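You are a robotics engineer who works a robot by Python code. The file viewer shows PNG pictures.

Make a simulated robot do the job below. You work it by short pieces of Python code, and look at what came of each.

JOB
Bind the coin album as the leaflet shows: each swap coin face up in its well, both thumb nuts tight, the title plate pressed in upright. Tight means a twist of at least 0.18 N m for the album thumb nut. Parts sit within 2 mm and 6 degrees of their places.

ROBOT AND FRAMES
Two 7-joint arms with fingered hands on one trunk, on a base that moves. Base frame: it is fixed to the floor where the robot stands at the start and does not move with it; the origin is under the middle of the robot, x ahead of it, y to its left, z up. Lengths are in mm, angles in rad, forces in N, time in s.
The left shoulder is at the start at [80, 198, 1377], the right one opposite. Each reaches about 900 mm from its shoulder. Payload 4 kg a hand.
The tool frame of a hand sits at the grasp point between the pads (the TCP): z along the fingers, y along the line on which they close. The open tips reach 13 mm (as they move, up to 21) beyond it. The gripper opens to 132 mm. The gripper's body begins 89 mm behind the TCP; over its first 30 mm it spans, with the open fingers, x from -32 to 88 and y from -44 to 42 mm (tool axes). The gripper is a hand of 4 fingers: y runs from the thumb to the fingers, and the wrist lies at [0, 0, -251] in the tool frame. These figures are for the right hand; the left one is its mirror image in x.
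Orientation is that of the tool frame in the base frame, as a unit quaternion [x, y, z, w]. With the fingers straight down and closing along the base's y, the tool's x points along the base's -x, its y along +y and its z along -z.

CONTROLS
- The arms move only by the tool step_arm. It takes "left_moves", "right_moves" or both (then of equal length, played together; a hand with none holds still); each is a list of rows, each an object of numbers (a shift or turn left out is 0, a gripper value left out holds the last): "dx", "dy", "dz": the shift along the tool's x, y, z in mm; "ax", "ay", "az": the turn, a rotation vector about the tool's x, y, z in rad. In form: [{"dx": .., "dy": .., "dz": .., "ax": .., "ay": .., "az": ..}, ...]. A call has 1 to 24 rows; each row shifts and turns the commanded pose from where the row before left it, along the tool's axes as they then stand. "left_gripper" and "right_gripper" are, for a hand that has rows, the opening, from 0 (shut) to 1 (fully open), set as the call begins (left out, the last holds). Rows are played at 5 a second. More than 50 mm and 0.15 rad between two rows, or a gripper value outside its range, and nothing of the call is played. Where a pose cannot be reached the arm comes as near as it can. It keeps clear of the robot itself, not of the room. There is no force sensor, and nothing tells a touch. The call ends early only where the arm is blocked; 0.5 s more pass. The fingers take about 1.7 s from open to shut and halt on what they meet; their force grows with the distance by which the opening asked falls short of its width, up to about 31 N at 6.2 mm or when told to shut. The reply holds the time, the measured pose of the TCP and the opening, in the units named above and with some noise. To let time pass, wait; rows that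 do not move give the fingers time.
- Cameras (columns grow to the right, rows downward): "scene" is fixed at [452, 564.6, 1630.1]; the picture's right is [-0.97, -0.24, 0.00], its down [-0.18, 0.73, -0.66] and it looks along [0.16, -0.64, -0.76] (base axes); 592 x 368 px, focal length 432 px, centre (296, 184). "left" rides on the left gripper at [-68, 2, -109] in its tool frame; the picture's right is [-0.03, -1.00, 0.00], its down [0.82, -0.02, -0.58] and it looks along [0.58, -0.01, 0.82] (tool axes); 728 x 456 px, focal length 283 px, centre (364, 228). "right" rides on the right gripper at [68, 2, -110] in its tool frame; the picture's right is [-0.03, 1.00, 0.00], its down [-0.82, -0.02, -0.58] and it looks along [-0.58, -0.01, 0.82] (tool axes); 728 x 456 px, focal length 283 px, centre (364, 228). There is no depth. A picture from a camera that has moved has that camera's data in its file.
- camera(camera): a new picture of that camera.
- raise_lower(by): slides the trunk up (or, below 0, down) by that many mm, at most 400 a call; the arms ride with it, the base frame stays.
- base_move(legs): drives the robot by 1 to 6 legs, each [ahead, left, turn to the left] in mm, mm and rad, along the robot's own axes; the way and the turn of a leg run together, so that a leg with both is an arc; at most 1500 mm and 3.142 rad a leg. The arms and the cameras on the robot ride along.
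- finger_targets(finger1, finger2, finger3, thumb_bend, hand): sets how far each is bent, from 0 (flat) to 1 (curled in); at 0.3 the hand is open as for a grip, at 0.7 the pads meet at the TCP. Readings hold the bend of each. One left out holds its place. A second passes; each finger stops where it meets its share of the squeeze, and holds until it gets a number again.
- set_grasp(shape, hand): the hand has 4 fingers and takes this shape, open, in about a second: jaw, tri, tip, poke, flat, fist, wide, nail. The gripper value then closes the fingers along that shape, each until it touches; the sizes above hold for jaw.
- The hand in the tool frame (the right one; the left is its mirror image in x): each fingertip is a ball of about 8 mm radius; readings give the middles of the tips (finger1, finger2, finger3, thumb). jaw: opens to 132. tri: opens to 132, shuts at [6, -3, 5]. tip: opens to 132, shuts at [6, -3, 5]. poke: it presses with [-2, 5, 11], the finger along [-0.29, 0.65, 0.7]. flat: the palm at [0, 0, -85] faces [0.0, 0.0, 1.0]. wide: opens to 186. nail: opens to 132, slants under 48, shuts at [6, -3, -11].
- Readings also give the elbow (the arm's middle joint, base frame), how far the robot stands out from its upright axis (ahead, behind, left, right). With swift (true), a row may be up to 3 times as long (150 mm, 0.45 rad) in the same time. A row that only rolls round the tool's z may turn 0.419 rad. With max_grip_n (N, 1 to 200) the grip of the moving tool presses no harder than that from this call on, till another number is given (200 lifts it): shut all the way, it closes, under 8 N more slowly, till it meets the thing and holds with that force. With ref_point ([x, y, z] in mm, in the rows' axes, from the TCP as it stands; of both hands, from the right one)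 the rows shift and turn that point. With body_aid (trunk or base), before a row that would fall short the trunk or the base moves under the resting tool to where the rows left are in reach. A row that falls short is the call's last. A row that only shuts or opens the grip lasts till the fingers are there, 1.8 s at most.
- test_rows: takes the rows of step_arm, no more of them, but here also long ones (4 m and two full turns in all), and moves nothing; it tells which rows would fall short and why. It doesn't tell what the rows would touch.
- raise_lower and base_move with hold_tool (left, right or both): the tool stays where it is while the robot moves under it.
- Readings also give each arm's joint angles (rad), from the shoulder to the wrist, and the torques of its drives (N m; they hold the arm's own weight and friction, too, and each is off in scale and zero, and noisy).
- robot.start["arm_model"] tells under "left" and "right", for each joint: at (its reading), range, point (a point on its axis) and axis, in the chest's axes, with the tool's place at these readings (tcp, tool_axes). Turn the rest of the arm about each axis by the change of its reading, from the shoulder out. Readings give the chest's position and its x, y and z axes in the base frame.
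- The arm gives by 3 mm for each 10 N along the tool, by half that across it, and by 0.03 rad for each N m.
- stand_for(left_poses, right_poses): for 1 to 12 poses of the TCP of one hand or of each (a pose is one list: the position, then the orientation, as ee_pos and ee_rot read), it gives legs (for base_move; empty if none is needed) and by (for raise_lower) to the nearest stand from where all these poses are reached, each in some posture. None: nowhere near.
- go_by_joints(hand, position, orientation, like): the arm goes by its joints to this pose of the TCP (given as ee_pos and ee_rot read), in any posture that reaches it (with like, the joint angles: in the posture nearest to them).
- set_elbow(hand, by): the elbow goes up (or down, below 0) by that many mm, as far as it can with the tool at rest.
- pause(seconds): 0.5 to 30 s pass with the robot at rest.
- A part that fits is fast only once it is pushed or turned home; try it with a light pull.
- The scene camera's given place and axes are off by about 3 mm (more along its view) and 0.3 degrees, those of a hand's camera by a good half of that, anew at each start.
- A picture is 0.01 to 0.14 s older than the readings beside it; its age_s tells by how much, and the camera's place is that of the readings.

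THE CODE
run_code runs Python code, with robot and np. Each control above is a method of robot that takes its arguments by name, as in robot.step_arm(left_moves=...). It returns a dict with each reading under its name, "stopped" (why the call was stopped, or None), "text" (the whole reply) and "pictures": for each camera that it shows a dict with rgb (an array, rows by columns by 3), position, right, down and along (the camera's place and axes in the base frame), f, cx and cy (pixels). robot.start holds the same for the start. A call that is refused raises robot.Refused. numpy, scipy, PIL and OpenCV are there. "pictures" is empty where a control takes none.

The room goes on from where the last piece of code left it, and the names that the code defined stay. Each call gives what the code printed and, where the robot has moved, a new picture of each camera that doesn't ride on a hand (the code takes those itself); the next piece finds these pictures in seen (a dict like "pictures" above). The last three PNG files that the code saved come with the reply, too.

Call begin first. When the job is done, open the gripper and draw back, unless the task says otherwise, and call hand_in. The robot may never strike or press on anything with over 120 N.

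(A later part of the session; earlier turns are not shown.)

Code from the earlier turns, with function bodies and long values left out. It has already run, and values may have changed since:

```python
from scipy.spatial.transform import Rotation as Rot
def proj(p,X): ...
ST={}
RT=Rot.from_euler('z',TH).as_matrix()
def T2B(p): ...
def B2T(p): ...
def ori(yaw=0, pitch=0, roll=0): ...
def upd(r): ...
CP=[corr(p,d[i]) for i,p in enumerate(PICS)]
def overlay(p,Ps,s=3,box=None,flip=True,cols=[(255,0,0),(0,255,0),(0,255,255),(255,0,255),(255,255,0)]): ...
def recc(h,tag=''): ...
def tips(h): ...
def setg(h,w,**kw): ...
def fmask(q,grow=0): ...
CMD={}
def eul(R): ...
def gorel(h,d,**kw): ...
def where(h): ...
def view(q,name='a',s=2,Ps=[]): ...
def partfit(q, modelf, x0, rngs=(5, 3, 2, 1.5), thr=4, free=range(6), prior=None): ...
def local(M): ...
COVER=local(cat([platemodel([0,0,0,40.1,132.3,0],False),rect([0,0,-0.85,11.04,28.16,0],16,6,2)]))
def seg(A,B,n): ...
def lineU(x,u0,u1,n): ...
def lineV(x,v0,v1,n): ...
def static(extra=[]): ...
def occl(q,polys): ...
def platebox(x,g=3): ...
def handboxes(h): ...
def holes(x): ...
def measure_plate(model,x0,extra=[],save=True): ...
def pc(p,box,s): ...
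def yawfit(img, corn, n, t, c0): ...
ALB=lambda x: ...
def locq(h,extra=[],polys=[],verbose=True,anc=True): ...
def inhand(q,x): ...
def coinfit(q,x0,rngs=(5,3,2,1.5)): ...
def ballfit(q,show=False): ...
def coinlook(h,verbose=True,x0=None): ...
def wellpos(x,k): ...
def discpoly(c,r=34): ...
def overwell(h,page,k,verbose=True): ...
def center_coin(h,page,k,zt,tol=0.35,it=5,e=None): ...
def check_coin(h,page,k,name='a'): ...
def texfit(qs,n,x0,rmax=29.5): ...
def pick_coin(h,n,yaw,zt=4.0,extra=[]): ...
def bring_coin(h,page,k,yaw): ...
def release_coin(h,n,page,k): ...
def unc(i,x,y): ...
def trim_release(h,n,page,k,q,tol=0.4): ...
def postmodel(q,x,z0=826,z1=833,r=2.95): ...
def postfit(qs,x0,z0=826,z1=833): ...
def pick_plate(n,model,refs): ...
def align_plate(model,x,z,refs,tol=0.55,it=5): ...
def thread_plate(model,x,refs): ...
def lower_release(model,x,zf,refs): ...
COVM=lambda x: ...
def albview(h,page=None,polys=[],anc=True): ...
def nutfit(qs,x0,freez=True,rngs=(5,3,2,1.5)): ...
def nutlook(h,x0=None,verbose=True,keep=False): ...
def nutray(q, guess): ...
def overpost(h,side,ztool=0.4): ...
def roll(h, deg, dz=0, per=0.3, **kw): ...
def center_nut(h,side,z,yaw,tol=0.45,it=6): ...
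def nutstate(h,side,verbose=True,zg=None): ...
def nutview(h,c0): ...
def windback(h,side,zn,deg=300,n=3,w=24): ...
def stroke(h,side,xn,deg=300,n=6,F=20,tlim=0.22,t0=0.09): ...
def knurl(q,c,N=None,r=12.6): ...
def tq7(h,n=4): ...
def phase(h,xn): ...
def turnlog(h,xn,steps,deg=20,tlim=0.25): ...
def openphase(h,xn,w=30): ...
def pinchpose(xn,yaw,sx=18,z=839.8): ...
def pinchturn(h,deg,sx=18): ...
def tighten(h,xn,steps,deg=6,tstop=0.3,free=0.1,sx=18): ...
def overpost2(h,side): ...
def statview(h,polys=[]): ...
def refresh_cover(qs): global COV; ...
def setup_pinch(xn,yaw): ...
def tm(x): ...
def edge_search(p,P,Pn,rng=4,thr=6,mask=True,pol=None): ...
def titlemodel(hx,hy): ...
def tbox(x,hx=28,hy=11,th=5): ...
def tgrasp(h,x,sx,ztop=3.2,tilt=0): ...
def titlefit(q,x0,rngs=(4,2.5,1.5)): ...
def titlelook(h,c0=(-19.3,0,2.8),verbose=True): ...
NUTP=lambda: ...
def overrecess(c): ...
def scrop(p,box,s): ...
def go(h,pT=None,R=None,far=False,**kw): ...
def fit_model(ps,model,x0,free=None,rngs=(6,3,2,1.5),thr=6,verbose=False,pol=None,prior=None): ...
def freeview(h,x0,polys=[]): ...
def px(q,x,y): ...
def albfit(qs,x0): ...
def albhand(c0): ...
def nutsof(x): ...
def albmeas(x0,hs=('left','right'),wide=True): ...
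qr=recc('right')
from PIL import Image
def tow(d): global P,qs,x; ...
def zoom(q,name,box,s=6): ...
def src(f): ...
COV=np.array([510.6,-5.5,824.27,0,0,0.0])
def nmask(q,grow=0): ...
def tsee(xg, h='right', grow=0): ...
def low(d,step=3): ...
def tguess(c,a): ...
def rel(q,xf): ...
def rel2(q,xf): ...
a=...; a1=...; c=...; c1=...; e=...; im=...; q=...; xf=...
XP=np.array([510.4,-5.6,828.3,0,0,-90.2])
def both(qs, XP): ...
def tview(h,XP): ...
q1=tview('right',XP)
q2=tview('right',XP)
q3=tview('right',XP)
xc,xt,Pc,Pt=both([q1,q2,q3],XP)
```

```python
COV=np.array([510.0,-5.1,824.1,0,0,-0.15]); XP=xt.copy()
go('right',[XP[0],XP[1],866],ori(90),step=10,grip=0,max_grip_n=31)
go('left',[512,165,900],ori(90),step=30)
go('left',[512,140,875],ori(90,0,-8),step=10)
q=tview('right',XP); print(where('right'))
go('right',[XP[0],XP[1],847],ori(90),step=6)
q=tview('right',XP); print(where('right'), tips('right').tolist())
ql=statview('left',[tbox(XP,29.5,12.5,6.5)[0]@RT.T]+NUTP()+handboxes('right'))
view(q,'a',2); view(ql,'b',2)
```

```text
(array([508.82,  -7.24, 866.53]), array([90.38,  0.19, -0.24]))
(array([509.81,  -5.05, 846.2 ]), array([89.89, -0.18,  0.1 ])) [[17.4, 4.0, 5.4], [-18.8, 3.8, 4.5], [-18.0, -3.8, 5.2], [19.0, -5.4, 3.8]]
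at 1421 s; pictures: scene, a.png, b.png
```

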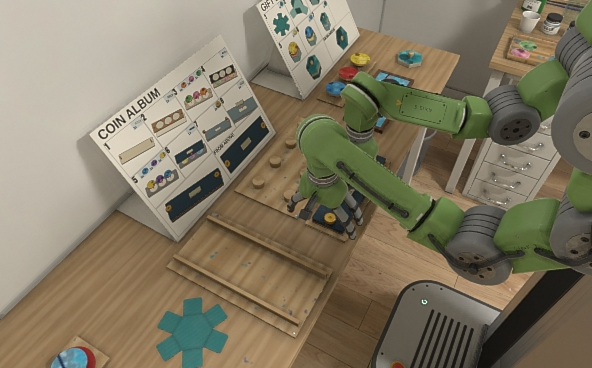

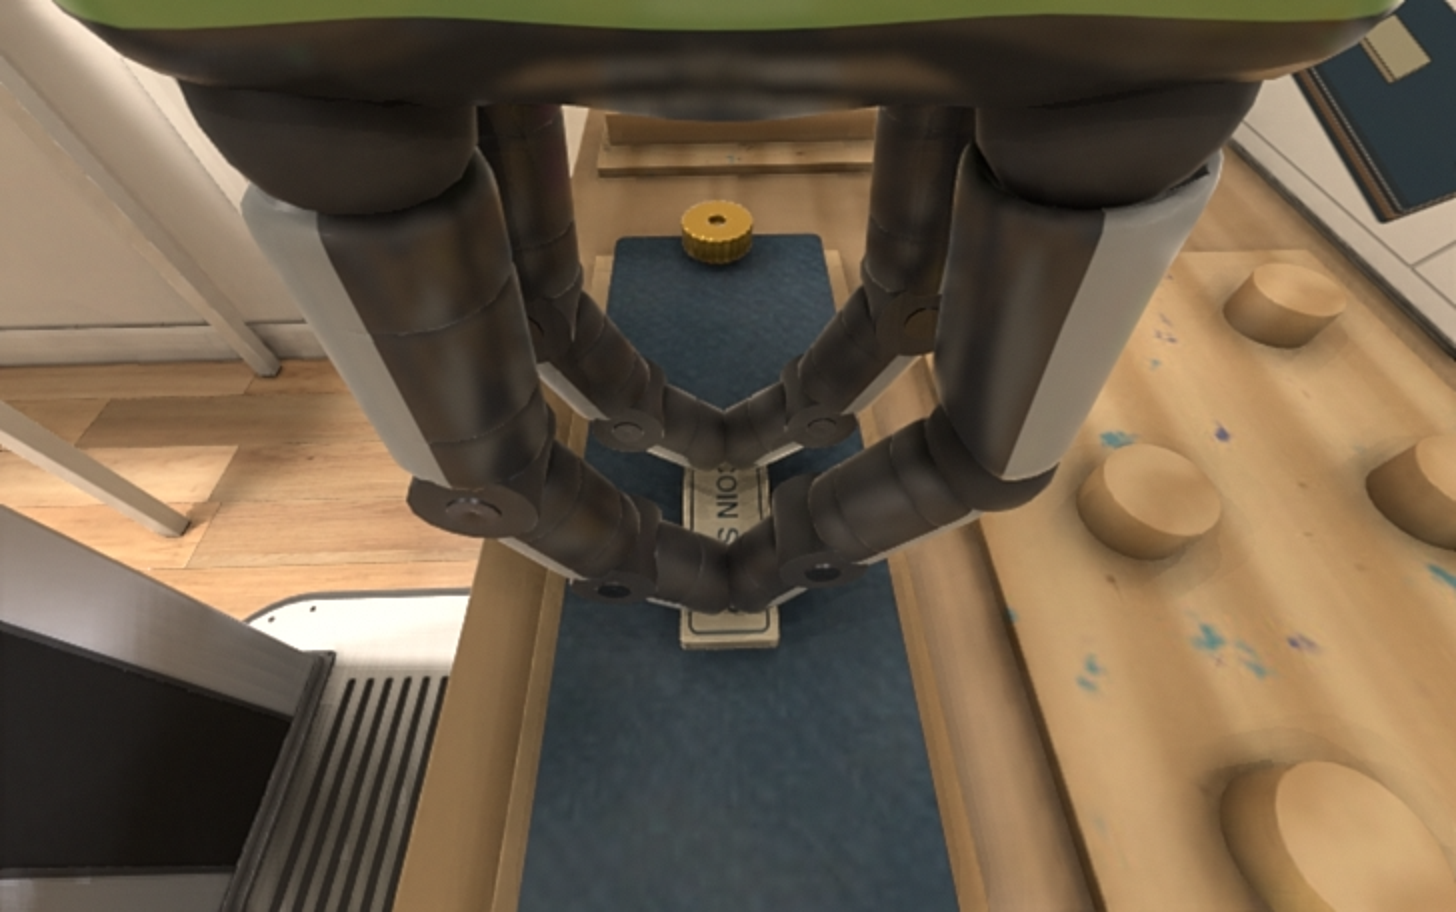

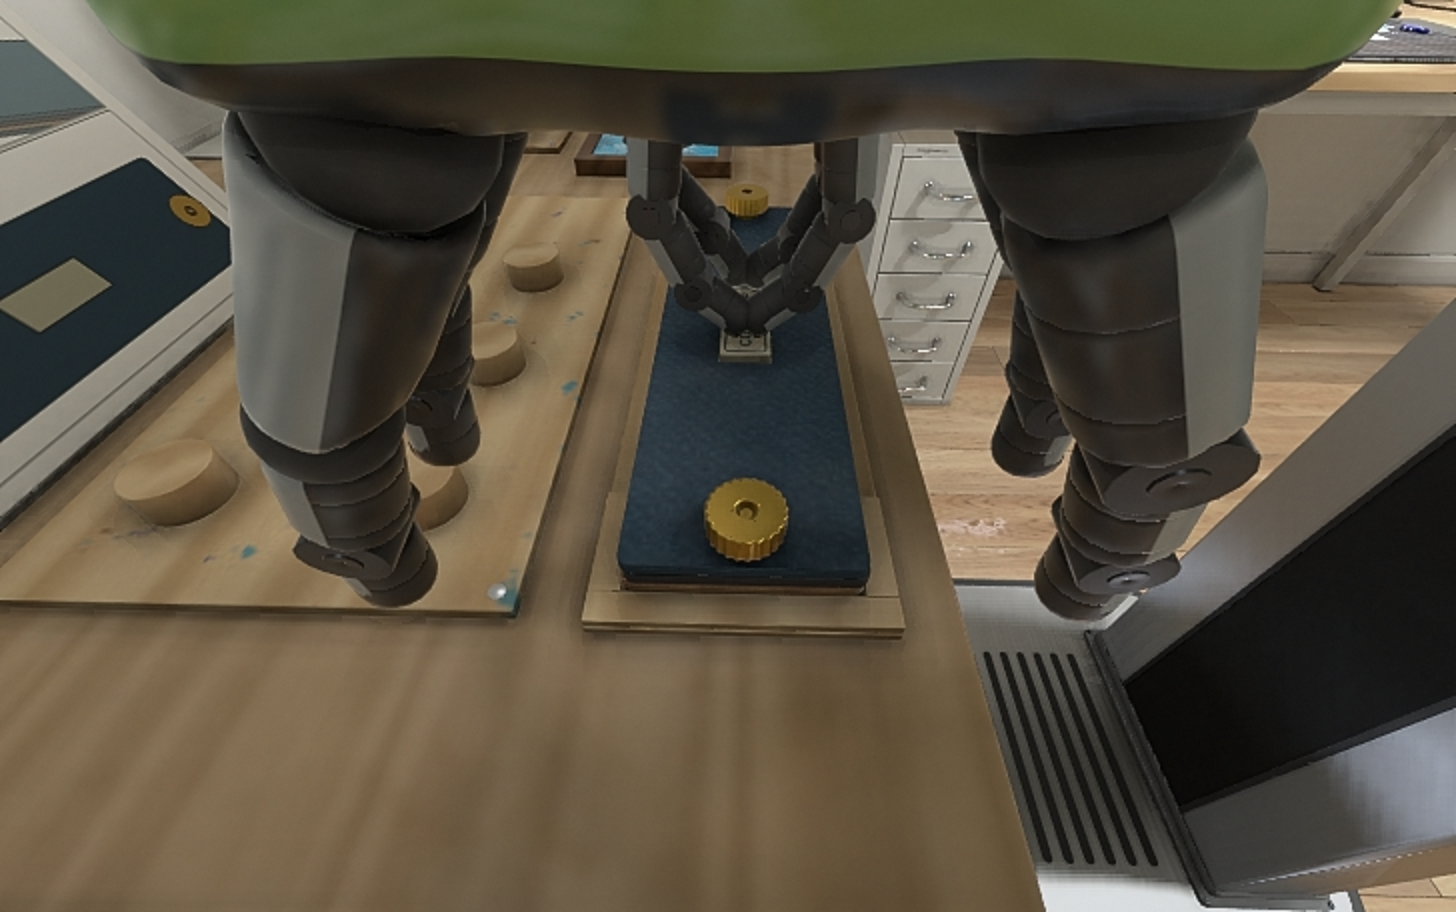

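```python
def lcrop():
    q=recc('left'); im=q['rgb'][::-1,::-1][150:192,350:396]
    return np.array(Image.fromarray(np.ascontiguousarray(im)).resize((46*6,42*6),Image.BICUBIC))
def actz(): return B2T(np.array(ST['right_ee_pos']))[2]
strip=[lcrop()]; off=actz()-where('right')[0][2]; print('off',off,np.round(ST['right_joint torques'],1))
for k in range(7):
    gorel('right',[0,0,-2],step=1.0)
    lag=actz()-off-where('right')[0][2]
    print(k,'cmd',round(where('right')[0][2],1),'act',round(actz()-off,1),'lag',round(lag,1),np.round(ST['right_joint torques'],1),tips('right')[:,2])
    strip.append(lcrop())
    if lag>8.5: break
while len(strip)<8: strip.append(strip[0]*0)
Image.fromarray(np.vstack([np.hstack(strip[:4]),np.hstack(strip[4:8])])).save('a.png')
```

```text
off -1.4031019216013192 [ 0.   9.6 10.1  6.9 -0.1  0.   0.1]
0 cmd 844.2 act 846.0 lag 1.8 [-0.1  9.3 10.3  7.1 -0.2  0.   0.1] [5.4 4.5 5.2 3.8]
1 cmd 842.2 act 844.1 lag 1.9 [ 0.1  9.5 10.1  7.2 -0.1  0.   0.1] [5.4 4.5 5.2 3.8]
2 cmd 840.2 act 842.7 lag 2.5 [ 0.3  9.3  8.9  6.1 -0.1 -0.3  0.1] [5.4 5.7 5.2 3.8]
3 cmd 838.2 act 842.6 lag 4.4 [ 0.5  8.9  8.2  5.5 -0.1 -0.5  0.1] [5.4 5.  5.2 3.8]
go right [509.81  -5.05 836.2 ] [89.89 -0.18  0.1 ] read err [ 1.02 -0.35  4.9 ] [-0.25 -4.4  -2.02] w 0.1
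4 cmd 836.2 act 842.5 lag 6.3 [-0.6  7.9  6.9  4.4  0.5 -0.3  0.1] [5.4 5.  5.2 3.8]
go right [509.81  -5.05 834.2 ] [89.89 -0.18  0.1 ] read err [ 1.14 -0.42  6.8 ] [ 1.34 -5.62 -2.02] w 0.1
5 cmd 834.2 act 842.4 lag 8.2 [ 0.3  7.   5.6  3.3 -0.1 -0.9  0.1] [5.4 5.  5.2 3.8]
go right [509.81  -5.05 832.2 ] [89.89 -0.18  0.1 ] read err [ 1.14 -0.42  8.7 ] [ 4.52 -8.05 -2.03] w 0.1
6 cmd 832.2 act 842.3 lag 10.1 [-0.1  5.   4.   2.4  0.1 -0.7  0.1] [5.4 4.7 5.2 3.8]
at 1429 s; pictures: scene, a.png
```

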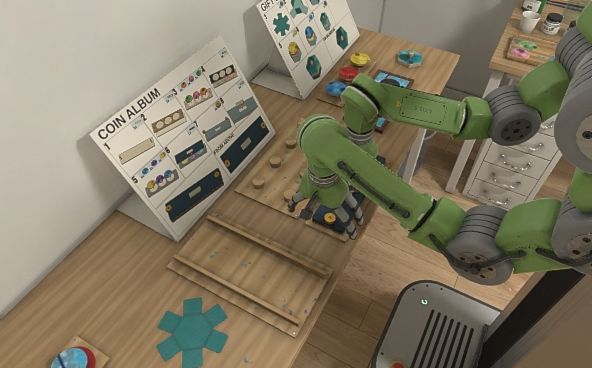

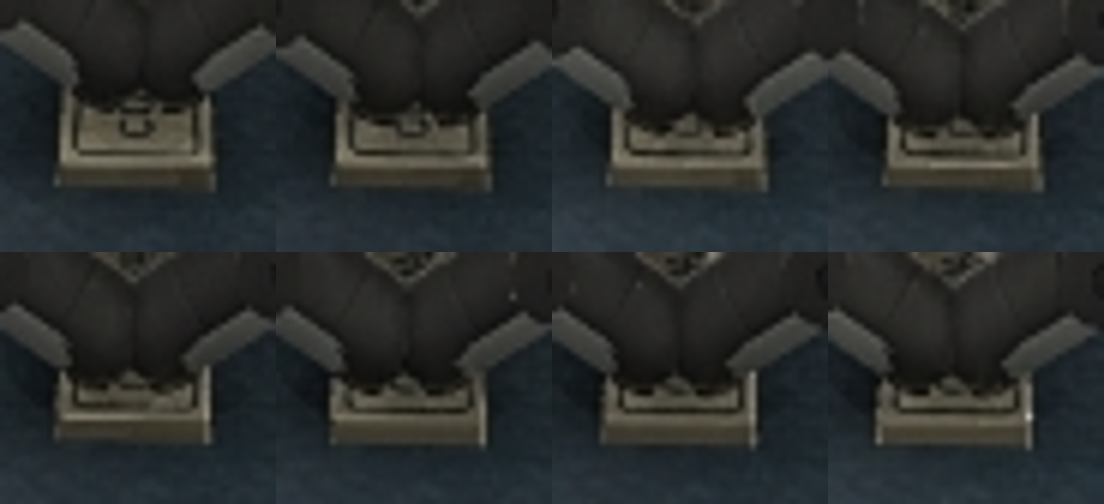

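```python
am=robot.start['arm_model']['right']
print(am if len(str(am))<2500 else str(am)[:2500])
print(ST['chest position'],ST['chest axes'],ST['right_joint angles'])
```

```text
{'at': [0.02217, -1.10148, 1.61495, 1.54706, 1.84708, 2.86007, 0.25395], 'range': [[-1.8675, 1.8675], [-1.15192, 2.16421], [-0.45379, 1.65806], [0.03491, 2.56563], [-2.86234, 2.86234], [-2.86234, 2.86234], [-3.00197, 3.00197]], 'point': [[78.6, -197.0, 100.3], [78.7, -197.1, 0.3], [-71.0, -193.8, -75.8], [43.0, -196.3, -204.3], [146.1, -198.6, -190.1], [329.0, -202.7, -92.3], [329.1, -202.7, -162.3]], 'axis': [[0.0009, -0.0003, -1.0], [-0.0222, -0.9998, 0.0003], [-0.0222, -0.9998, 0.0003], [-0.0222, -0.9998, 0.0003], [0.8819, -0.0195, 0.4711], [0.8387, 0.2174, -0.4993], [0.0011, -0.0003, -1.0]], 'slides': [False, False, False, False, False, False, False], 'tcp': [329.3, -202.7, -343.7], 'tool_axes': [[-1.0, 0.0001, -0.0011], [0.0001, 1.0, -0.0003], [0.0011, -0.0003, -1.0]]}
[83.6, -22.1, 1351.4] [[0.9649, -0.2628, 0.0005], [0.2628, 0.9649, 0.0], [-0.0004, 0.0001, 1.0]] [-0.508, -0.096, 0.532, 1.401, 2.295, 2.314, -0.337]
at 1429 s; pictures: none, as the robot has not moved
```

```python
def jac(qa):
    pts=np.array(am['point'],float);ax=np.array(am['axis'],float);ax/=np.linalg.norm(ax,axis=1)[:,None];t=np.array(am['tcp'],float)
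    for i in range(7):
        R=Rot.from_rotvec(ax[i]*(qa[i]-am['at'][i]))
        for j in range(i+1,7): pts[j]=pts[i]+R.apply(pts[j]-pts[i]);ax[j]=R.apply(ax[j])
        t=pts[i]+R.apply(t-pts[i])
    return np.array([np.cross(ax[i],(t-pts[i])/1000) for i in range(7)])
J=jac(ST['right_joint angles']); print(np.round(J,3))
T0=np.array([0,9.45,10.15,7.1,-0.1,0,0.1])
def force():
    J=jac(ST['right_joint angles']);dT=np.array(ST['right_joint torques'])-T0
    return np.round(np.linalg.lstsq(J,dT,rcond=None)[0],1)
print(force())
```

```text
[[ 0.19 -0.34  0.  ]
 [ 0.45  0.25  0.39]
 [ 0.3   0.17  0.41]
 [ 0.18  0.1   0.3 ]
 [-0.12  0.21  0.  ]
 [-0.2   0.07 -0.  ]
 [ 0.    0.    0.  ]]
[  3.9   2.6 -18.3]
at 1429 s; pictures: none, as the robot has not moved
```

```python
strip=[lcrop()]; zs=[actz()]
for k in range(5):
    gorel('right',[0,0,-2],step=1.0)
    lag=actz()-off-where('right')[0][2]-1.8; F=force(); zs.append(actz())
    print(k,'cmd',round(where('right')[0][2],1),'act',round(actz()-off,1),'lag',round(lag,1),'F',F,tips('right')[:,2],tips('right')[:,1])
    strip.append(lcrop())
    if lag>17 or abs(F[2])>45: break
while len(strip)<8: strip.append(strip[0]*0)
Image.fromarray(np.vstack([np.hstack(strip[:4]),np.hstack(strip[4:8])])).save('a.png')
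```

```text
go right [509.81  -5.05 830.2 ] [89.89 -0.18  0.1 ] read err [ 1.24 -0.39 10.6 ] [ 6.11 -9.26 -2.04] w 0.1
0 cmd 830.2 act 842.2 lag 10.2 F [  6.4   5.2 -24.4] [3.9 4.7 5.2 3.8] [ 3.8  4.2 -3.8 -5.4]
go right [509.81  -5.05 828.2 ] [89.89 -0.18  0.1 ] read err [ 1.26 -0.07 12.8 ] [  6.48 -12.07  -2.04] w 0.1
1 cmd 828.2 act 842.4 lag 12.4 F [  5.    4.8 -26.2] [3.9 4.7 5.2 3.8] [ 3.8  4.2 -3.8 -5.4]
go right [509.81  -5.05 826.2 ] [89.89 -0.18  0.1 ] read err [ 1.35 -0.05 14.8 ] [  5.27 -13.66  -2.04] w 0.1
2 cmd 826.2 act 842.4 lag 14.4 F [  7.1   6.9 -30.8] [3.9 4.7 5.2 3.8] [ 3.8  4.2 -3.8 -5.4]
go right [509.81  -5.05 824.2 ] [89.89 -0.18  0.1 ] read err [ 1.45 -0.02 16.7 ] [  5.27 -13.66  -2.04] w 0.1
3 cmd 824.2 act 842.3 lag 16.3 F [  8.1   8.  -35.3] [3.9 4.7 5.2 3.8] [ 3.8  4.2 -3.8 -5.4]
go right [509.81  -5.05 822.2 ] [89.89 -0.18  0.1 ] read err [ 1.55  0.01 18.6 ] [  5.64 -16.46  -2.04] w 0.1
4 cmd 822.2 act 842.2 lag 18.2 F [  9.3   9.5 -41.4] [3.9 4.7 5.2 3.8] [ 3.8  4.2 -3.8 -5.4]
at 1435 s; pictures: scene, a.png
```

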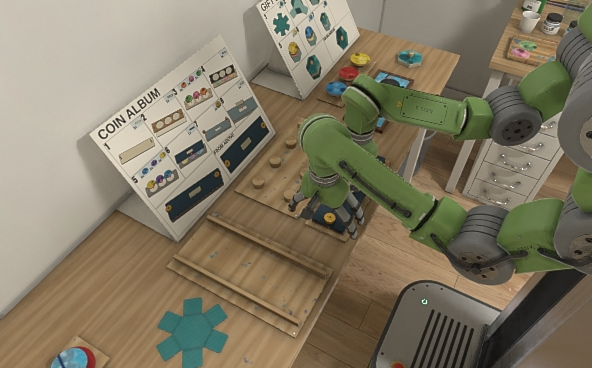

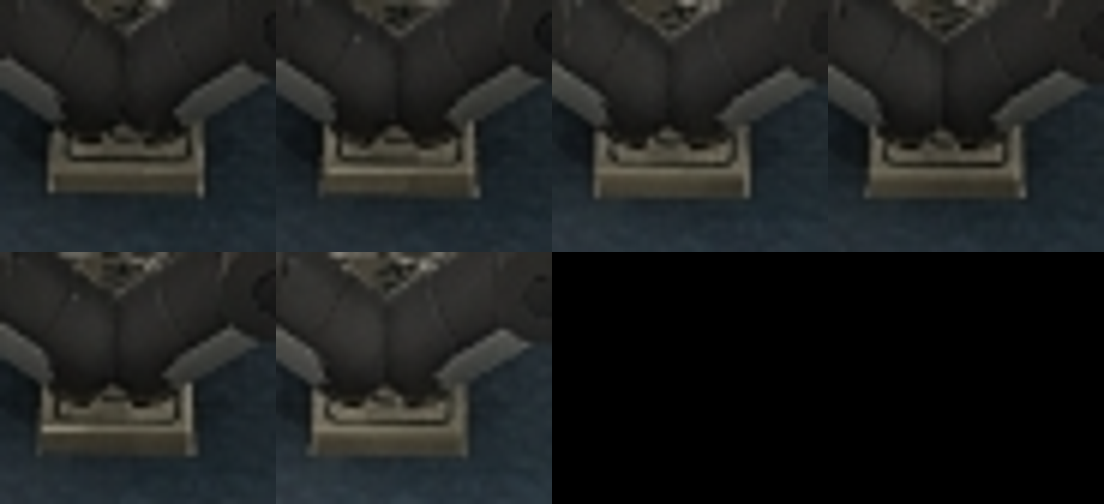

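```python
go('right',[509.81,-5.05,846],CMD['right'][1],step=3)
gorel('right',[0,0,18],step=6)
go('left',[520,330,930],ori(90),step=30)
def three():
    go('right',[510,-20,862],ori(90),step=10,grip=132); q1=tview('right',XP)
    go('right',[505,-5,862],ori(0),step=10); q2=tview('right',XP)
    go('right',[520,-5,862],ori(175),step=10); q3=tview('right',XP)
    return [q1,q2,q3]
Q0=[q1,q2,q3]
Q1=three()
xc,xt,Pc,Pt=both(Q1,XP)
zoom(Q1[1],'b',(560,480,900,680),8); zoom(Q1[0],'c',(600,380,860,640),8)
```

```text
cover [510.93  -4.78 823.78  -0.11  -0.13  -0.05] {'n': 169, 'med': 0.11, 'views': 3} 
title [510.89  -5.07 828.08   0.09  -0.05 -90.22] {'n': 173, 'med': 0.08, 'views': 3} 
title-cover [-0.04 -0.29  4.29  0.2   0.08 -0.17]
at 1451 s; pictures: scene, b.png, c.png
```

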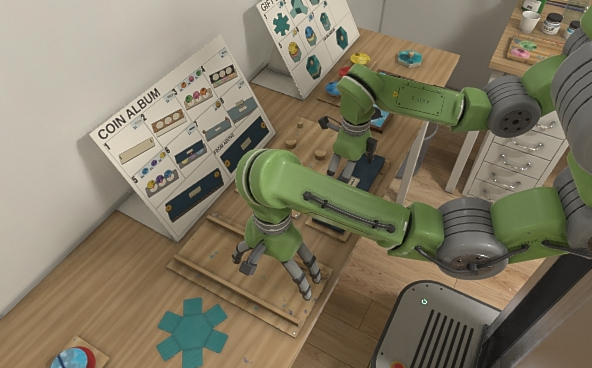

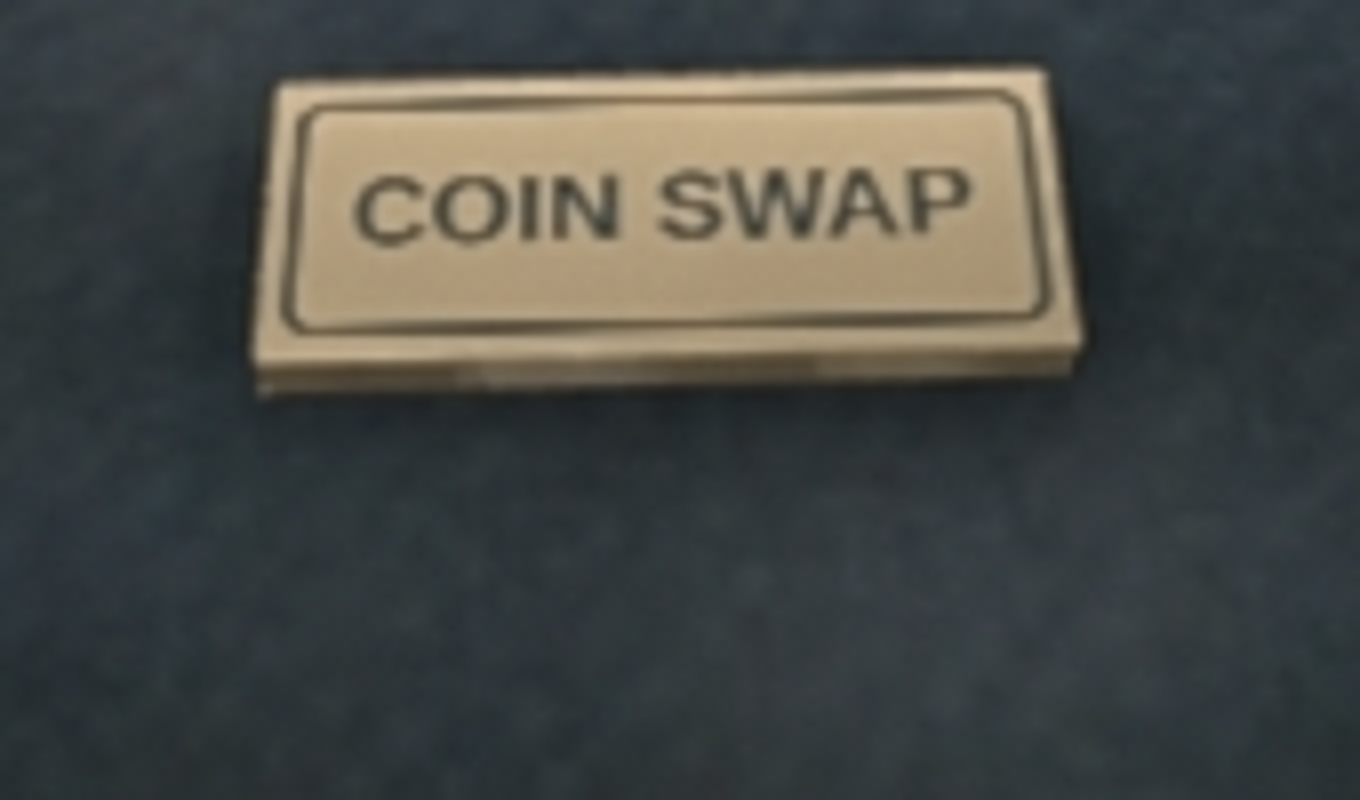

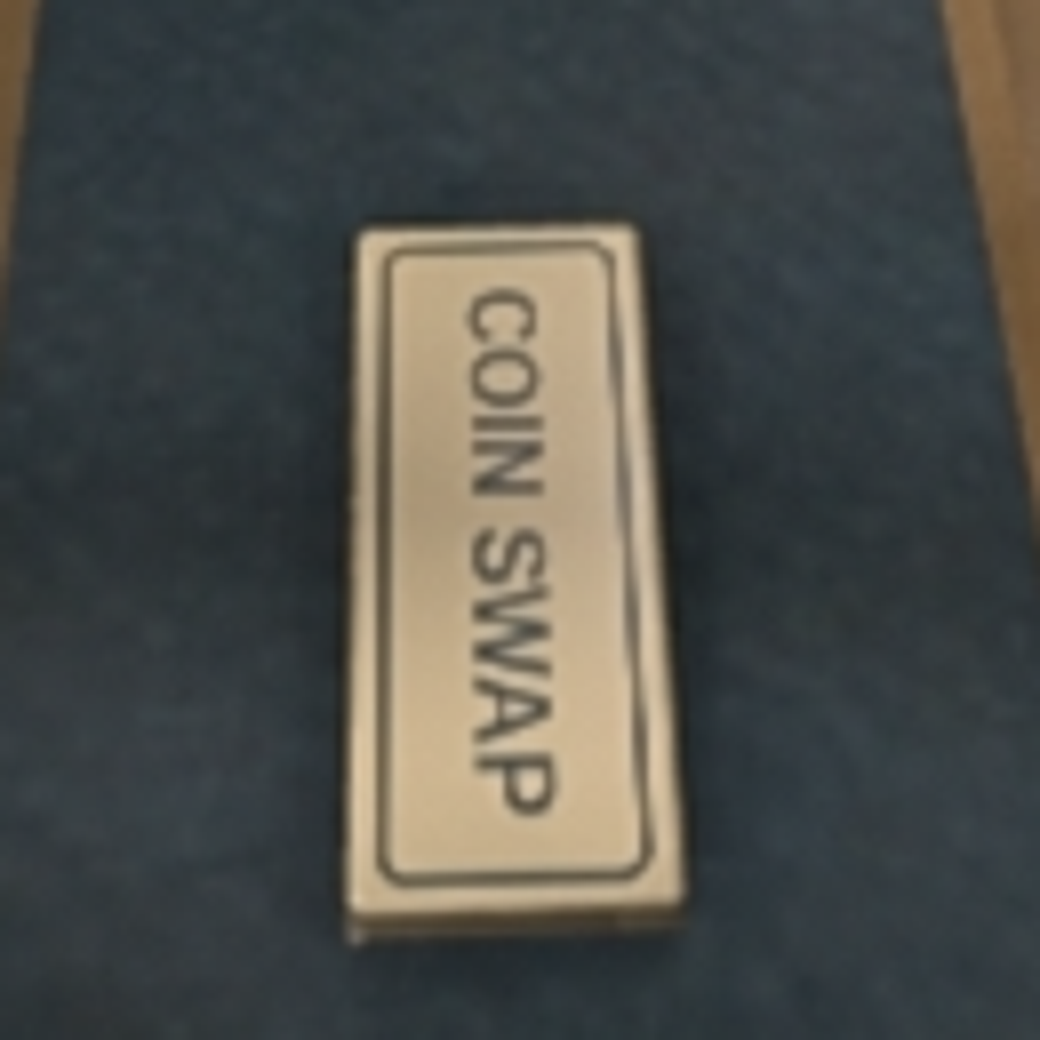

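```python
print(len(CP))
cands=[]
for i,q in enumerate(CP):
    try: t=q['raw']['st']['clock']
    except Exception: continue
    if 1160<t<1345 or 1000<t<1060:
        pc=B2T(q['position']); d=np.array([510.5,-5.3,824])-pc
        uv=proj(q,T2B(np.array([510.5,-5.3,824]))[None])[0]
        cands.append((i,round(t),q['h'],np.round(pc),round(np.linalg.norm(d)),np.round(uv)))
for c_ in cands: print(c_)
```

```text
340
(200, 1001, 'right', array([506.,  48., 974.]), 160, array([366., 147.]))
(201, 1003, 'right', array([615., -28., 994.]), 201, array([ 125., -164.]))
(202, 1005, 'right', array([687., -69., 974.]), 241, array([-439., -842.]))
(203, 1008, 'right', array([ 646., -156.,  974.]), 252, array([1191., -654.]))
(204, 1011, 'right', array([ 702., -216.,  975.]), 322, array([659., 294.]))
(205, 1016, 'right', array([698., -98., 968.]), 254, array([795., 775.]))
(206, 1018, 'right', array([ 704., -110.,  959.]), 258, array([870., 900.]))
(207, 1019, 'right', array([ 704., -112.,  958.]), 258, array([868., 909.]))
(208, 1020, 'right', array([ 703., -113.,  956.]), 257, array([880., 926.]))
(209, 1021, 'right', array([ 706., -112.,  957.]), 259, array([888., 922.]))
(210, 1027, 'right', array([ 705., -112.,  956.]), 258, array([884., 923.]))
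(211, 1029, 'right', array([ 703., -111.,  960.]), 259, array([855., 888.]))
(212, 1031, 'right', array([ 703., -111.,  960.]), 259, array([855., 888.]))
(213, 1038, 'right', array([ 691., -135.,  995.]), 280, array([387., 316.]))
(214, 1042, 'right', array([594.,  -9., 959.]), 159, array([362., 211.]))
(215, 1046, 'right', array([596., -10., 949.]), 152, array([360., 224.]))
(242, 1161, 'left', array([515., 196., 977.]), 253, array([353., 264.]))
(243, 1167, 'left', array([515., 196., 977.]), 253, array([353., 264.]))
(244, 1167, 'right', array([ 510., -296., 1013.]), 347, array([369., 340.]))
(245, 1170, 'left', array([509.,  96., 982.]), 188, array([362., 215.]))
(246, 1170, 'right', array([ 509., -296., 1013.]), 347, array([368., 340.]))
(247, 1174, 'right', array([ 509., -297., 1013.]), 347, array([368., 340.]))
(248, 1176, 'right', array([ 509., -297., 1013.]), 347, array([368., 340.]))
(249, 1176, 'left', array([512., 104., 952.]), 168, array([358., 255.]))
(250, 1177, 'left', array([512., 104., 952.]), 168, array([358., 255.]))
(251, 1177, 'right', array([ 509., -297., 1013.]), 347, array([368., 340.]))
(252, 1179, 'left', array([512., 114., 952.]), 175, array([357., 268.]))
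(253, 1179, 'right', array([ 509., -296., 1013.]), 347, array([368., 340.]))
(254, 1181, 'left', array([512., 124., 951.]), 181, array([357., 281.]))
(255, 1181, 'right', array([ 509., -296., 1013.]), 347, array([368., 340.]))
(256, 1183, 'left', array([511., 133., 952.]), 188, array([358., 290.]))
(257, 1183, 'right', array([ 509., -296., 1013.]), 347, array([368., 340.]))
(258, 1185, 'left', array([511., 136., 951.]), 190, array([359., 294.]))
(259, 1185, 'right', array([ 509., -296., 1013.]), 347, array([368., 340.]))
(260, 1186, 'left', array([510., 140., 951.]), 193, array([360., 298.]))
(261, 1187, 'right', array([ 509., -296., 1013.]), 347, array([368., 340.]))
(262, 1188, 'left', array([509., 143., 951.]), 195, array([362., 300.]))
(263, 1188, 'right', array([ 509., -297., 1013.]), 347, array([368., 340.]))
(264, 1190, 'left', array([510., 146., 951.]), 198, array([361., 304.]))
(265, 1190, 'right', array([ 509., -296., 1013.]), 347, array([368., 340.]))
(266, 1192, 'left', array([509., 148., 951.]), 199, array([362., 306.]))
(267, 1192, 'right', array([ 509., -296., 1013.]), 347, array([368., 340.]))
(268, 1194, 'left', array([510., 159., 951.]), 207, array([359., 316.]))
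(269, 1194, 'right', array([ 509., -296., 1013.]), 347, array([368., 340.]))
(270, 1196, 'left', array([510., 170., 952.]), 217, array([359., 325.]))
(271, 1197, 'right', array([ 509., -296., 1013.]), 347, array([368., 340.]))
(272, 1199, 'left', array([510., 180., 951.]), 225, array([360., 334.]))
(273, 1199, 'right', array([ 509., -296., 1013.]), 347, array([368., 340.]))
(274, 1200, 'left', array([510., 181., 951.]), 225, array([359., 335.]))
(275, 1201, 'right', array([ 509., -296., 1013.]), 347, array([368., 340.]))
(276, 1202, 'left', array([509., 183., 951.]), 227, array([361., 336.]))
(277, 1203, 'right', array([ 509., -296., 1013.]), 347, array([368., 340.]))
(278, 1204, 'left', array([508., 184., 950.]), 227, array([363., 338.]))
(279, 1204, 'right', array([ 509., -296., 1013.]), 347, array([368., 340.]))
(280, 1209, 'left', array([512., 221., 996.]), 285, array([357., 315.]))
(281, 1209, 'right', array([ 509., -296., 1013.]), 347, array([368., 340.]))
(282, 1213, 'right', array([ 437., -123.,  999.]), 223, array([550., 159.]))
(283, 1213, 'left', array([512., 221., 996.]), 285, array([357., 316.]))
(284, 1340, 'right', array([ 432., -197.,  991.]), 266, array([670., 168.]))
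(285, 1344, 'right', array([ 478., -273.,  985.]), 314, array([385., 353.]))
at 1451 s; pictures: none, as the robot has not moved
```

```python
from scipy.ndimage import map_coordinates
def floorspan(q,x0):
    k=dict(q);k['mask']=fmask(q,0)
    xc,info,Pc=partfit(k,COVER,x0,rngs=(4,3,2,1.5),prior=[3,3,0.7,0.3,0.3,1])
    R=Rot.from_euler('xyz',xc[3:6],degrees=True).as_matrix()
    g=(q['rgb'].astype(float)/255)[...,0]
    cam=R.T@(B2T(q['position'])-xc[:3])
    out=[]
    for axis,half,oth in ((1,28.5,7),(0,11.5,20)):
        es=[]
        for sg in (-1,1):
            s=np.arange(-8,8.01,0.05)+half
            acc=[]
            for o in np.linspace(-oth,oth,15):
                Pl=np.zeros((len(s),3));Pl[:,axis]=sg*s;Pl[:,1-axis]=o
                uv=proj(q,(Pl@R.T+xc[:3])@RT.T)
                acc.append(map_coordinates(g,[uv[:,1]-0.5,uv[:,0]-0.5],order=1,mode='nearest'))
            pr=np.median(acc,0);hi=np.median(pr[:40]);lo=pr[100:].min()
            j=np.where(pr<(hi+lo)/2)[0]
            es.append(sg*s[j[0]] if len(j) else np.nan)
        # parallax factors of the two walls
        f=[max(0,(cam[axis]+half))/cam[2],max(0,(half-cam[axis]))/cam[2]]
        out.append((es[1]-es[0],f[0]+f[1],es))
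    return xc,info,cam,out
items=[(qr,[509.93,-97.34,826.43,-1.27,0,2.38]),(CP[245],[509.8,-95.3,826.6,-1.3,0,0]),(CP[250],[511.05,-85.56,826.31,-1.3,0,-0.4]),(CP[256],[511.2,-55.5,826,-1.15,0,-0.44]),(CP[266],[510.4,-40,825.7,-1.08,0,0.26]),(CP[280],[510.9,-5.6,824,0,0,0]),(CP[282],[511,-5.3,824,0,0,0]),(CP[284],[511,-5.3,824,0,0,0]),(CP[285],[511,-5.3,824,0,0,0]),(CP[200],[510.1,-6.9,824,0,0,0.1]),(CP[246],[509.8,-95.3,826.6,-1.3,0,0])]
rows=[]
for q_,x0 in items:
    try:
        xc_,info,cam,out=floorspan(q_,np.array(x0,float))
        print(q_['h'],'cam',np.round(cam),'len',round(out[0][0],2),'f',round(out[0][1],2),np.round(out[0][2],2),'wid',round(out[1][0],2),'f',round(out[1][1],2),np.round(out[1][2],2),info)
        rows.append([out[0][0],out[0][1],out[1][0],out[1][1]])
    except Exception as ex: print('fail',ex)
zoom(qr,'a',(80,490,400,630),8); zoom(CP[250],'b',(680,170,800,300),14)
```

```text
right cam [ -66. -119.  126.] len 55.3 f 1.17 [-28.25  27.05] wid 21.85 f 0.62 [-11.4   10.45] {'n': 71, 'med': 0.09, 'views': 1}
left cam [ -1. 188. 159.] len 55.65 f 1.36 [-26.8   28.85] wid 22.6 f 0.14 [-11.3  11.3] {'n': 101, 'med': 0.27, 'views': 1}
left cam [ -1. 189. 124.] len 56.25 f 1.75 [-26.85  29.4 ] wid 22.55 f 0.19 [-11.35  11.2 ] {'n': 81, 'med': 0.29, 'views': 1}
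left cam [ -1. 189. 124.] len 56.15 f 1.75 [-26.75  29.4 ] wid 22.55 f 0.19 [-11.3   11.25] {'n': 77, 'med': 0.24, 'views': 1}
left cam [ -1. 189. 124.] len 55.95 f 1.75 [-26.65  29.3 ] wid 22.55 f 0.19 [-11.35  11.2 ] {'n': 78, 'med': 0.23, 'views': 1}
left cam [  0. 227. 172.] len 54.65 f 1.48 [-26.25  28.4 ] wid 22.7 f 0.13 [-11.4  11.3] {'n': 119, 'med': 0.21, 'views': 1}
right cam [ -73. -119.  176.] len 55.65 f 0.84 [-28.3   27.35] wid 22.1 f 0.48 [-11.4  10.7] {'n': 87, 'med': 0.08, 'views': 1}
right cam [ -77. -193.  167.] len 55.15 f 1.33 [-28.25  26.9 ] wid 22.0 f 0.53 [-11.4  10.6] {'n': 78, 'med': 0.12, 'views': 1}
right cam [ -31. -267.  161.] len 54.75 f 1.84 [-28.55  26.2 ] wid 22.8 f 0.26 [-11.5  11.3] {'n': 102, 'med': 0.24, 'views': 1}
right cam [ -4.  54. 151.] len 56.0 f 0.55 [-27.7  28.3] wid 22.6 f 0.15 [-11.35  11.25] {'n': 107, 'med': 0.14, 'views': 1}
right cam [   0. -205.  182.] len 55.45 f 1.29 [-28.8   26.65] wid 22.95 f 0.13 [-11.45  11.5 ] {'n': 134, 'med': 0.16, 'views': 1}
at 1451 s; pictures: a.png, b.png
```

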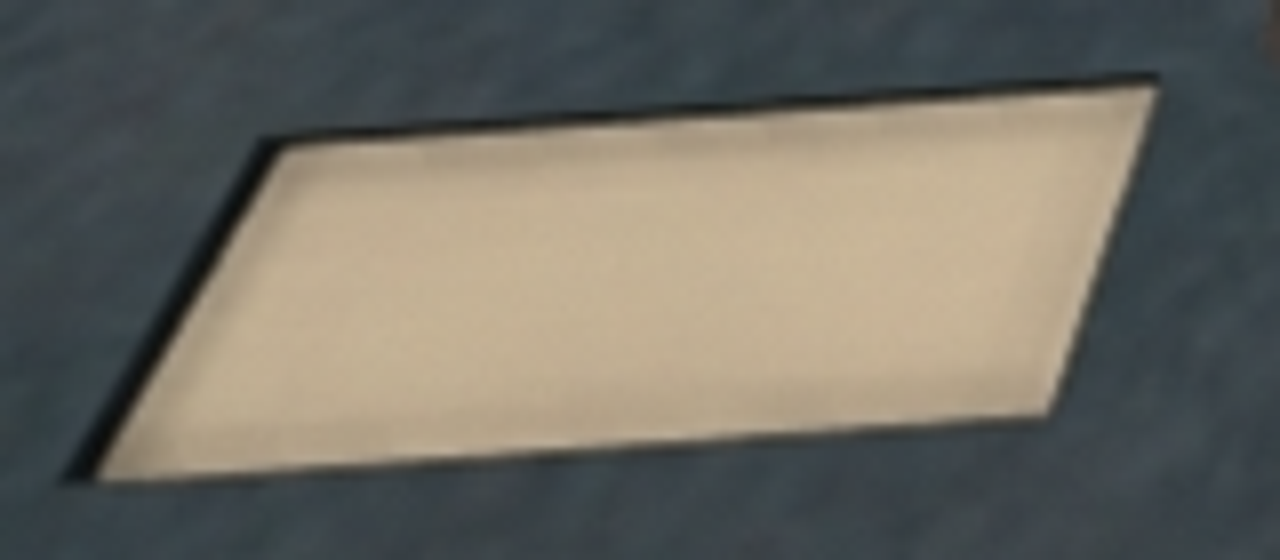

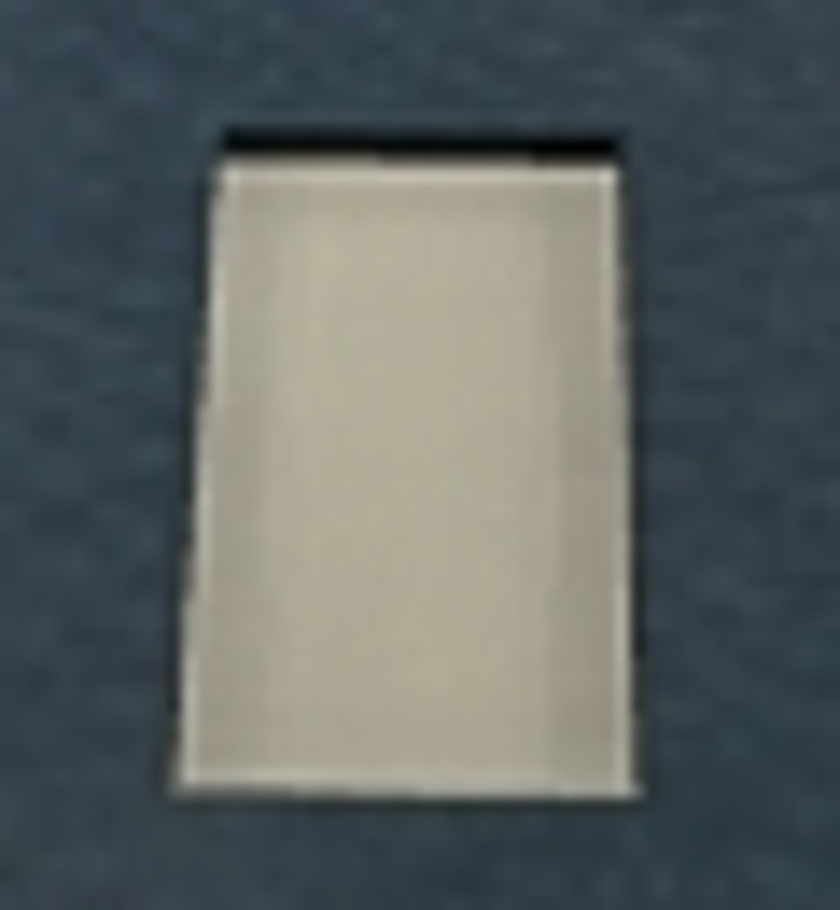

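```python
COV=np.array([xc[0],xc[1],824.1,0,0,xc[5]]); XP=xt.copy()
go('right',[XP[0],XP[1],864],ori(90),step=10)
q=tview('right',XP)
upd(robot.set_grasp(shape='nail',hand='right'))
go('right',[XP[0],XP[1],860],ori(90),step=10,grip=34,max_grip_n=8)
setg('right',34)
go('right',[XP[0],XP[1],834],ori(90),step=6)
q,xf,c,a,P=tsee(XP)
assert np.abs(c[:2]).max()<3 and 3<c[2]<9
# tool x = -v, tool y = -u at yaw 90
Rm=RT.T@CMD['right'][1].as_matrix(); d=Rm@np.array([c[0],c[1],0]); print(d)
gorel('right',[d[0],d[1],-(c[2]+5.5)],step=3)
q,xf,c,a,P=tsee(XP)
T0=np.array(ST['right_joint torques'])
for k in range(5):
    z0=c[2]; gorel('right',[0,0,-0.7],step=1); q,xf,c,a,P=tsee(XP); print(force())
    if force()[2]<-2.5: break
view(q,'a',2,[P])
```

```text
Traceback (most recent call last):
  File "code150", line 15, in tview
    return statview(h,[tbox(XP,29.5,12.5,6.5)[0]@RT.T]+NUTP())
  File "code84", line 3, in statview
    q=recc(h);x0=np.r_[COV[:3],0,0,COV[5]];q['mask']=occl(q,[platebox(x0,1.5)]+polys)
  File "code17", line 3, in recc
    p=rec(h,tag);q=corr(p);CP.append(q);return q
  File "code11", line 5, in rec
    p=cam(h);p=dict(p);p['h']=h;p['tag']=tag;p['ee']=pose(h);p['st']=dict(ST);PICS.append(p);return p
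TypeError: 'numpy.ndarray' object is not callable
at 1454 s; pictures: scene
```

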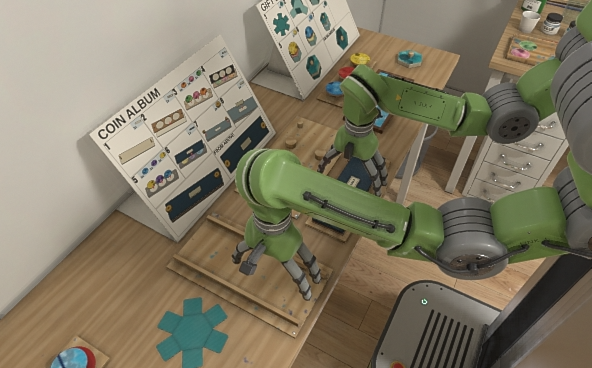

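```python
import linecache,re
def cam(c):
    r=robot.camera(camera=c); return r['pictures'][c]
names=set()
for k,v in linecache.cache.items():
    if str(k).startswith('code') and len(v)>2:
        for l in v[2]:
            m_=re.match(r'def (\w+)\(',l)
            if m_: names.add(m_.group(1))
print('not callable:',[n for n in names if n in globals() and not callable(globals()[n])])
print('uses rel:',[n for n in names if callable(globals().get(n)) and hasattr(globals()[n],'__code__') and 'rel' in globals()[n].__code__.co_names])
q=tview('right',XP)
upd(robot.set_grasp(shape='nail',hand='right'))
go('right',[XP[0],XP[1],860],ori(90),step=10,grip=34,max_grip_n=8)
setg('right',34)
go('right',[XP[0],XP[1],834],ori(90),step=6)
q,xf,c,a,P=tsee(XP)
assert np.abs(c[:2]).max()<3 and 3<c[2]<9
Rm=RT.T@CMD['right'][1].as_matrix(); d=Rm@np.array([c[0],c[1],0]); print(d)
gorel('right',[d[0],d[1],-(c[2]+5.5)],step=3)
q,xf,c,a,P=tsee(XP)
T0=np.array(ST['right_joint torques'])
for k in range(5):
    z0=c[2]; gorel('right',[0,0,-0.7],step=1); q,xf,c,a,P=tsee(XP); print(force())
    if force()[2]<-2.5: break
view(q,'a',2,[P])
```

```text
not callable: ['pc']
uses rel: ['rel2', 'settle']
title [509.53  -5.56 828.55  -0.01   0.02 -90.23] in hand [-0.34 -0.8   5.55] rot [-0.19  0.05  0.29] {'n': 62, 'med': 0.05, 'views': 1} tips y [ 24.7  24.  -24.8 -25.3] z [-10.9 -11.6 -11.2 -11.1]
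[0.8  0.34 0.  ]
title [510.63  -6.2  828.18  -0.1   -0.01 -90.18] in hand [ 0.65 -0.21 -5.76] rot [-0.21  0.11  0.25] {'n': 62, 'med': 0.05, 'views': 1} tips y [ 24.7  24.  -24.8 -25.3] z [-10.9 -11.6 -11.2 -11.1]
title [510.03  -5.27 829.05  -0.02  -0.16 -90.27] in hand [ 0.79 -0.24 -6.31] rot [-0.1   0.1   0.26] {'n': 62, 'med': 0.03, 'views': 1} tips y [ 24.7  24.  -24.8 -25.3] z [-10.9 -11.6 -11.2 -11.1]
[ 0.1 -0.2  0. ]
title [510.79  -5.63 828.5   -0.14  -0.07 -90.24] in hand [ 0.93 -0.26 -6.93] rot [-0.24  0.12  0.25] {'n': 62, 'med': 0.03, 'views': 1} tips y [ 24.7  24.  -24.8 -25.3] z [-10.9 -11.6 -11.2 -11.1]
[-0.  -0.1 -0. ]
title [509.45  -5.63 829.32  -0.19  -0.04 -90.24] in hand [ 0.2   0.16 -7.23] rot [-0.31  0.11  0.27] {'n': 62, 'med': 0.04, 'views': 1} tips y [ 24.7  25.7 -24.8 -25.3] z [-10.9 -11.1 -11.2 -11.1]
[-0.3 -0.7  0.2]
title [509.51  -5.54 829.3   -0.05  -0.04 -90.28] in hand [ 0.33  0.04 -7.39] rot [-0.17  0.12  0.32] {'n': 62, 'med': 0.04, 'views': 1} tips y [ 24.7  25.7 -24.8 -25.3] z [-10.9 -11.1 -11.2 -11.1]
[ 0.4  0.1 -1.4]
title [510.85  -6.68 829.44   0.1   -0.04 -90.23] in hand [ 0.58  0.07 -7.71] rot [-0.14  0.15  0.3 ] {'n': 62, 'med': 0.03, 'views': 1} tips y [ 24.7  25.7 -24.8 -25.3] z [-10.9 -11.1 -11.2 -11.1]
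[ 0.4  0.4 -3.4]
at 1465 s; pictures: scene, a.png
```

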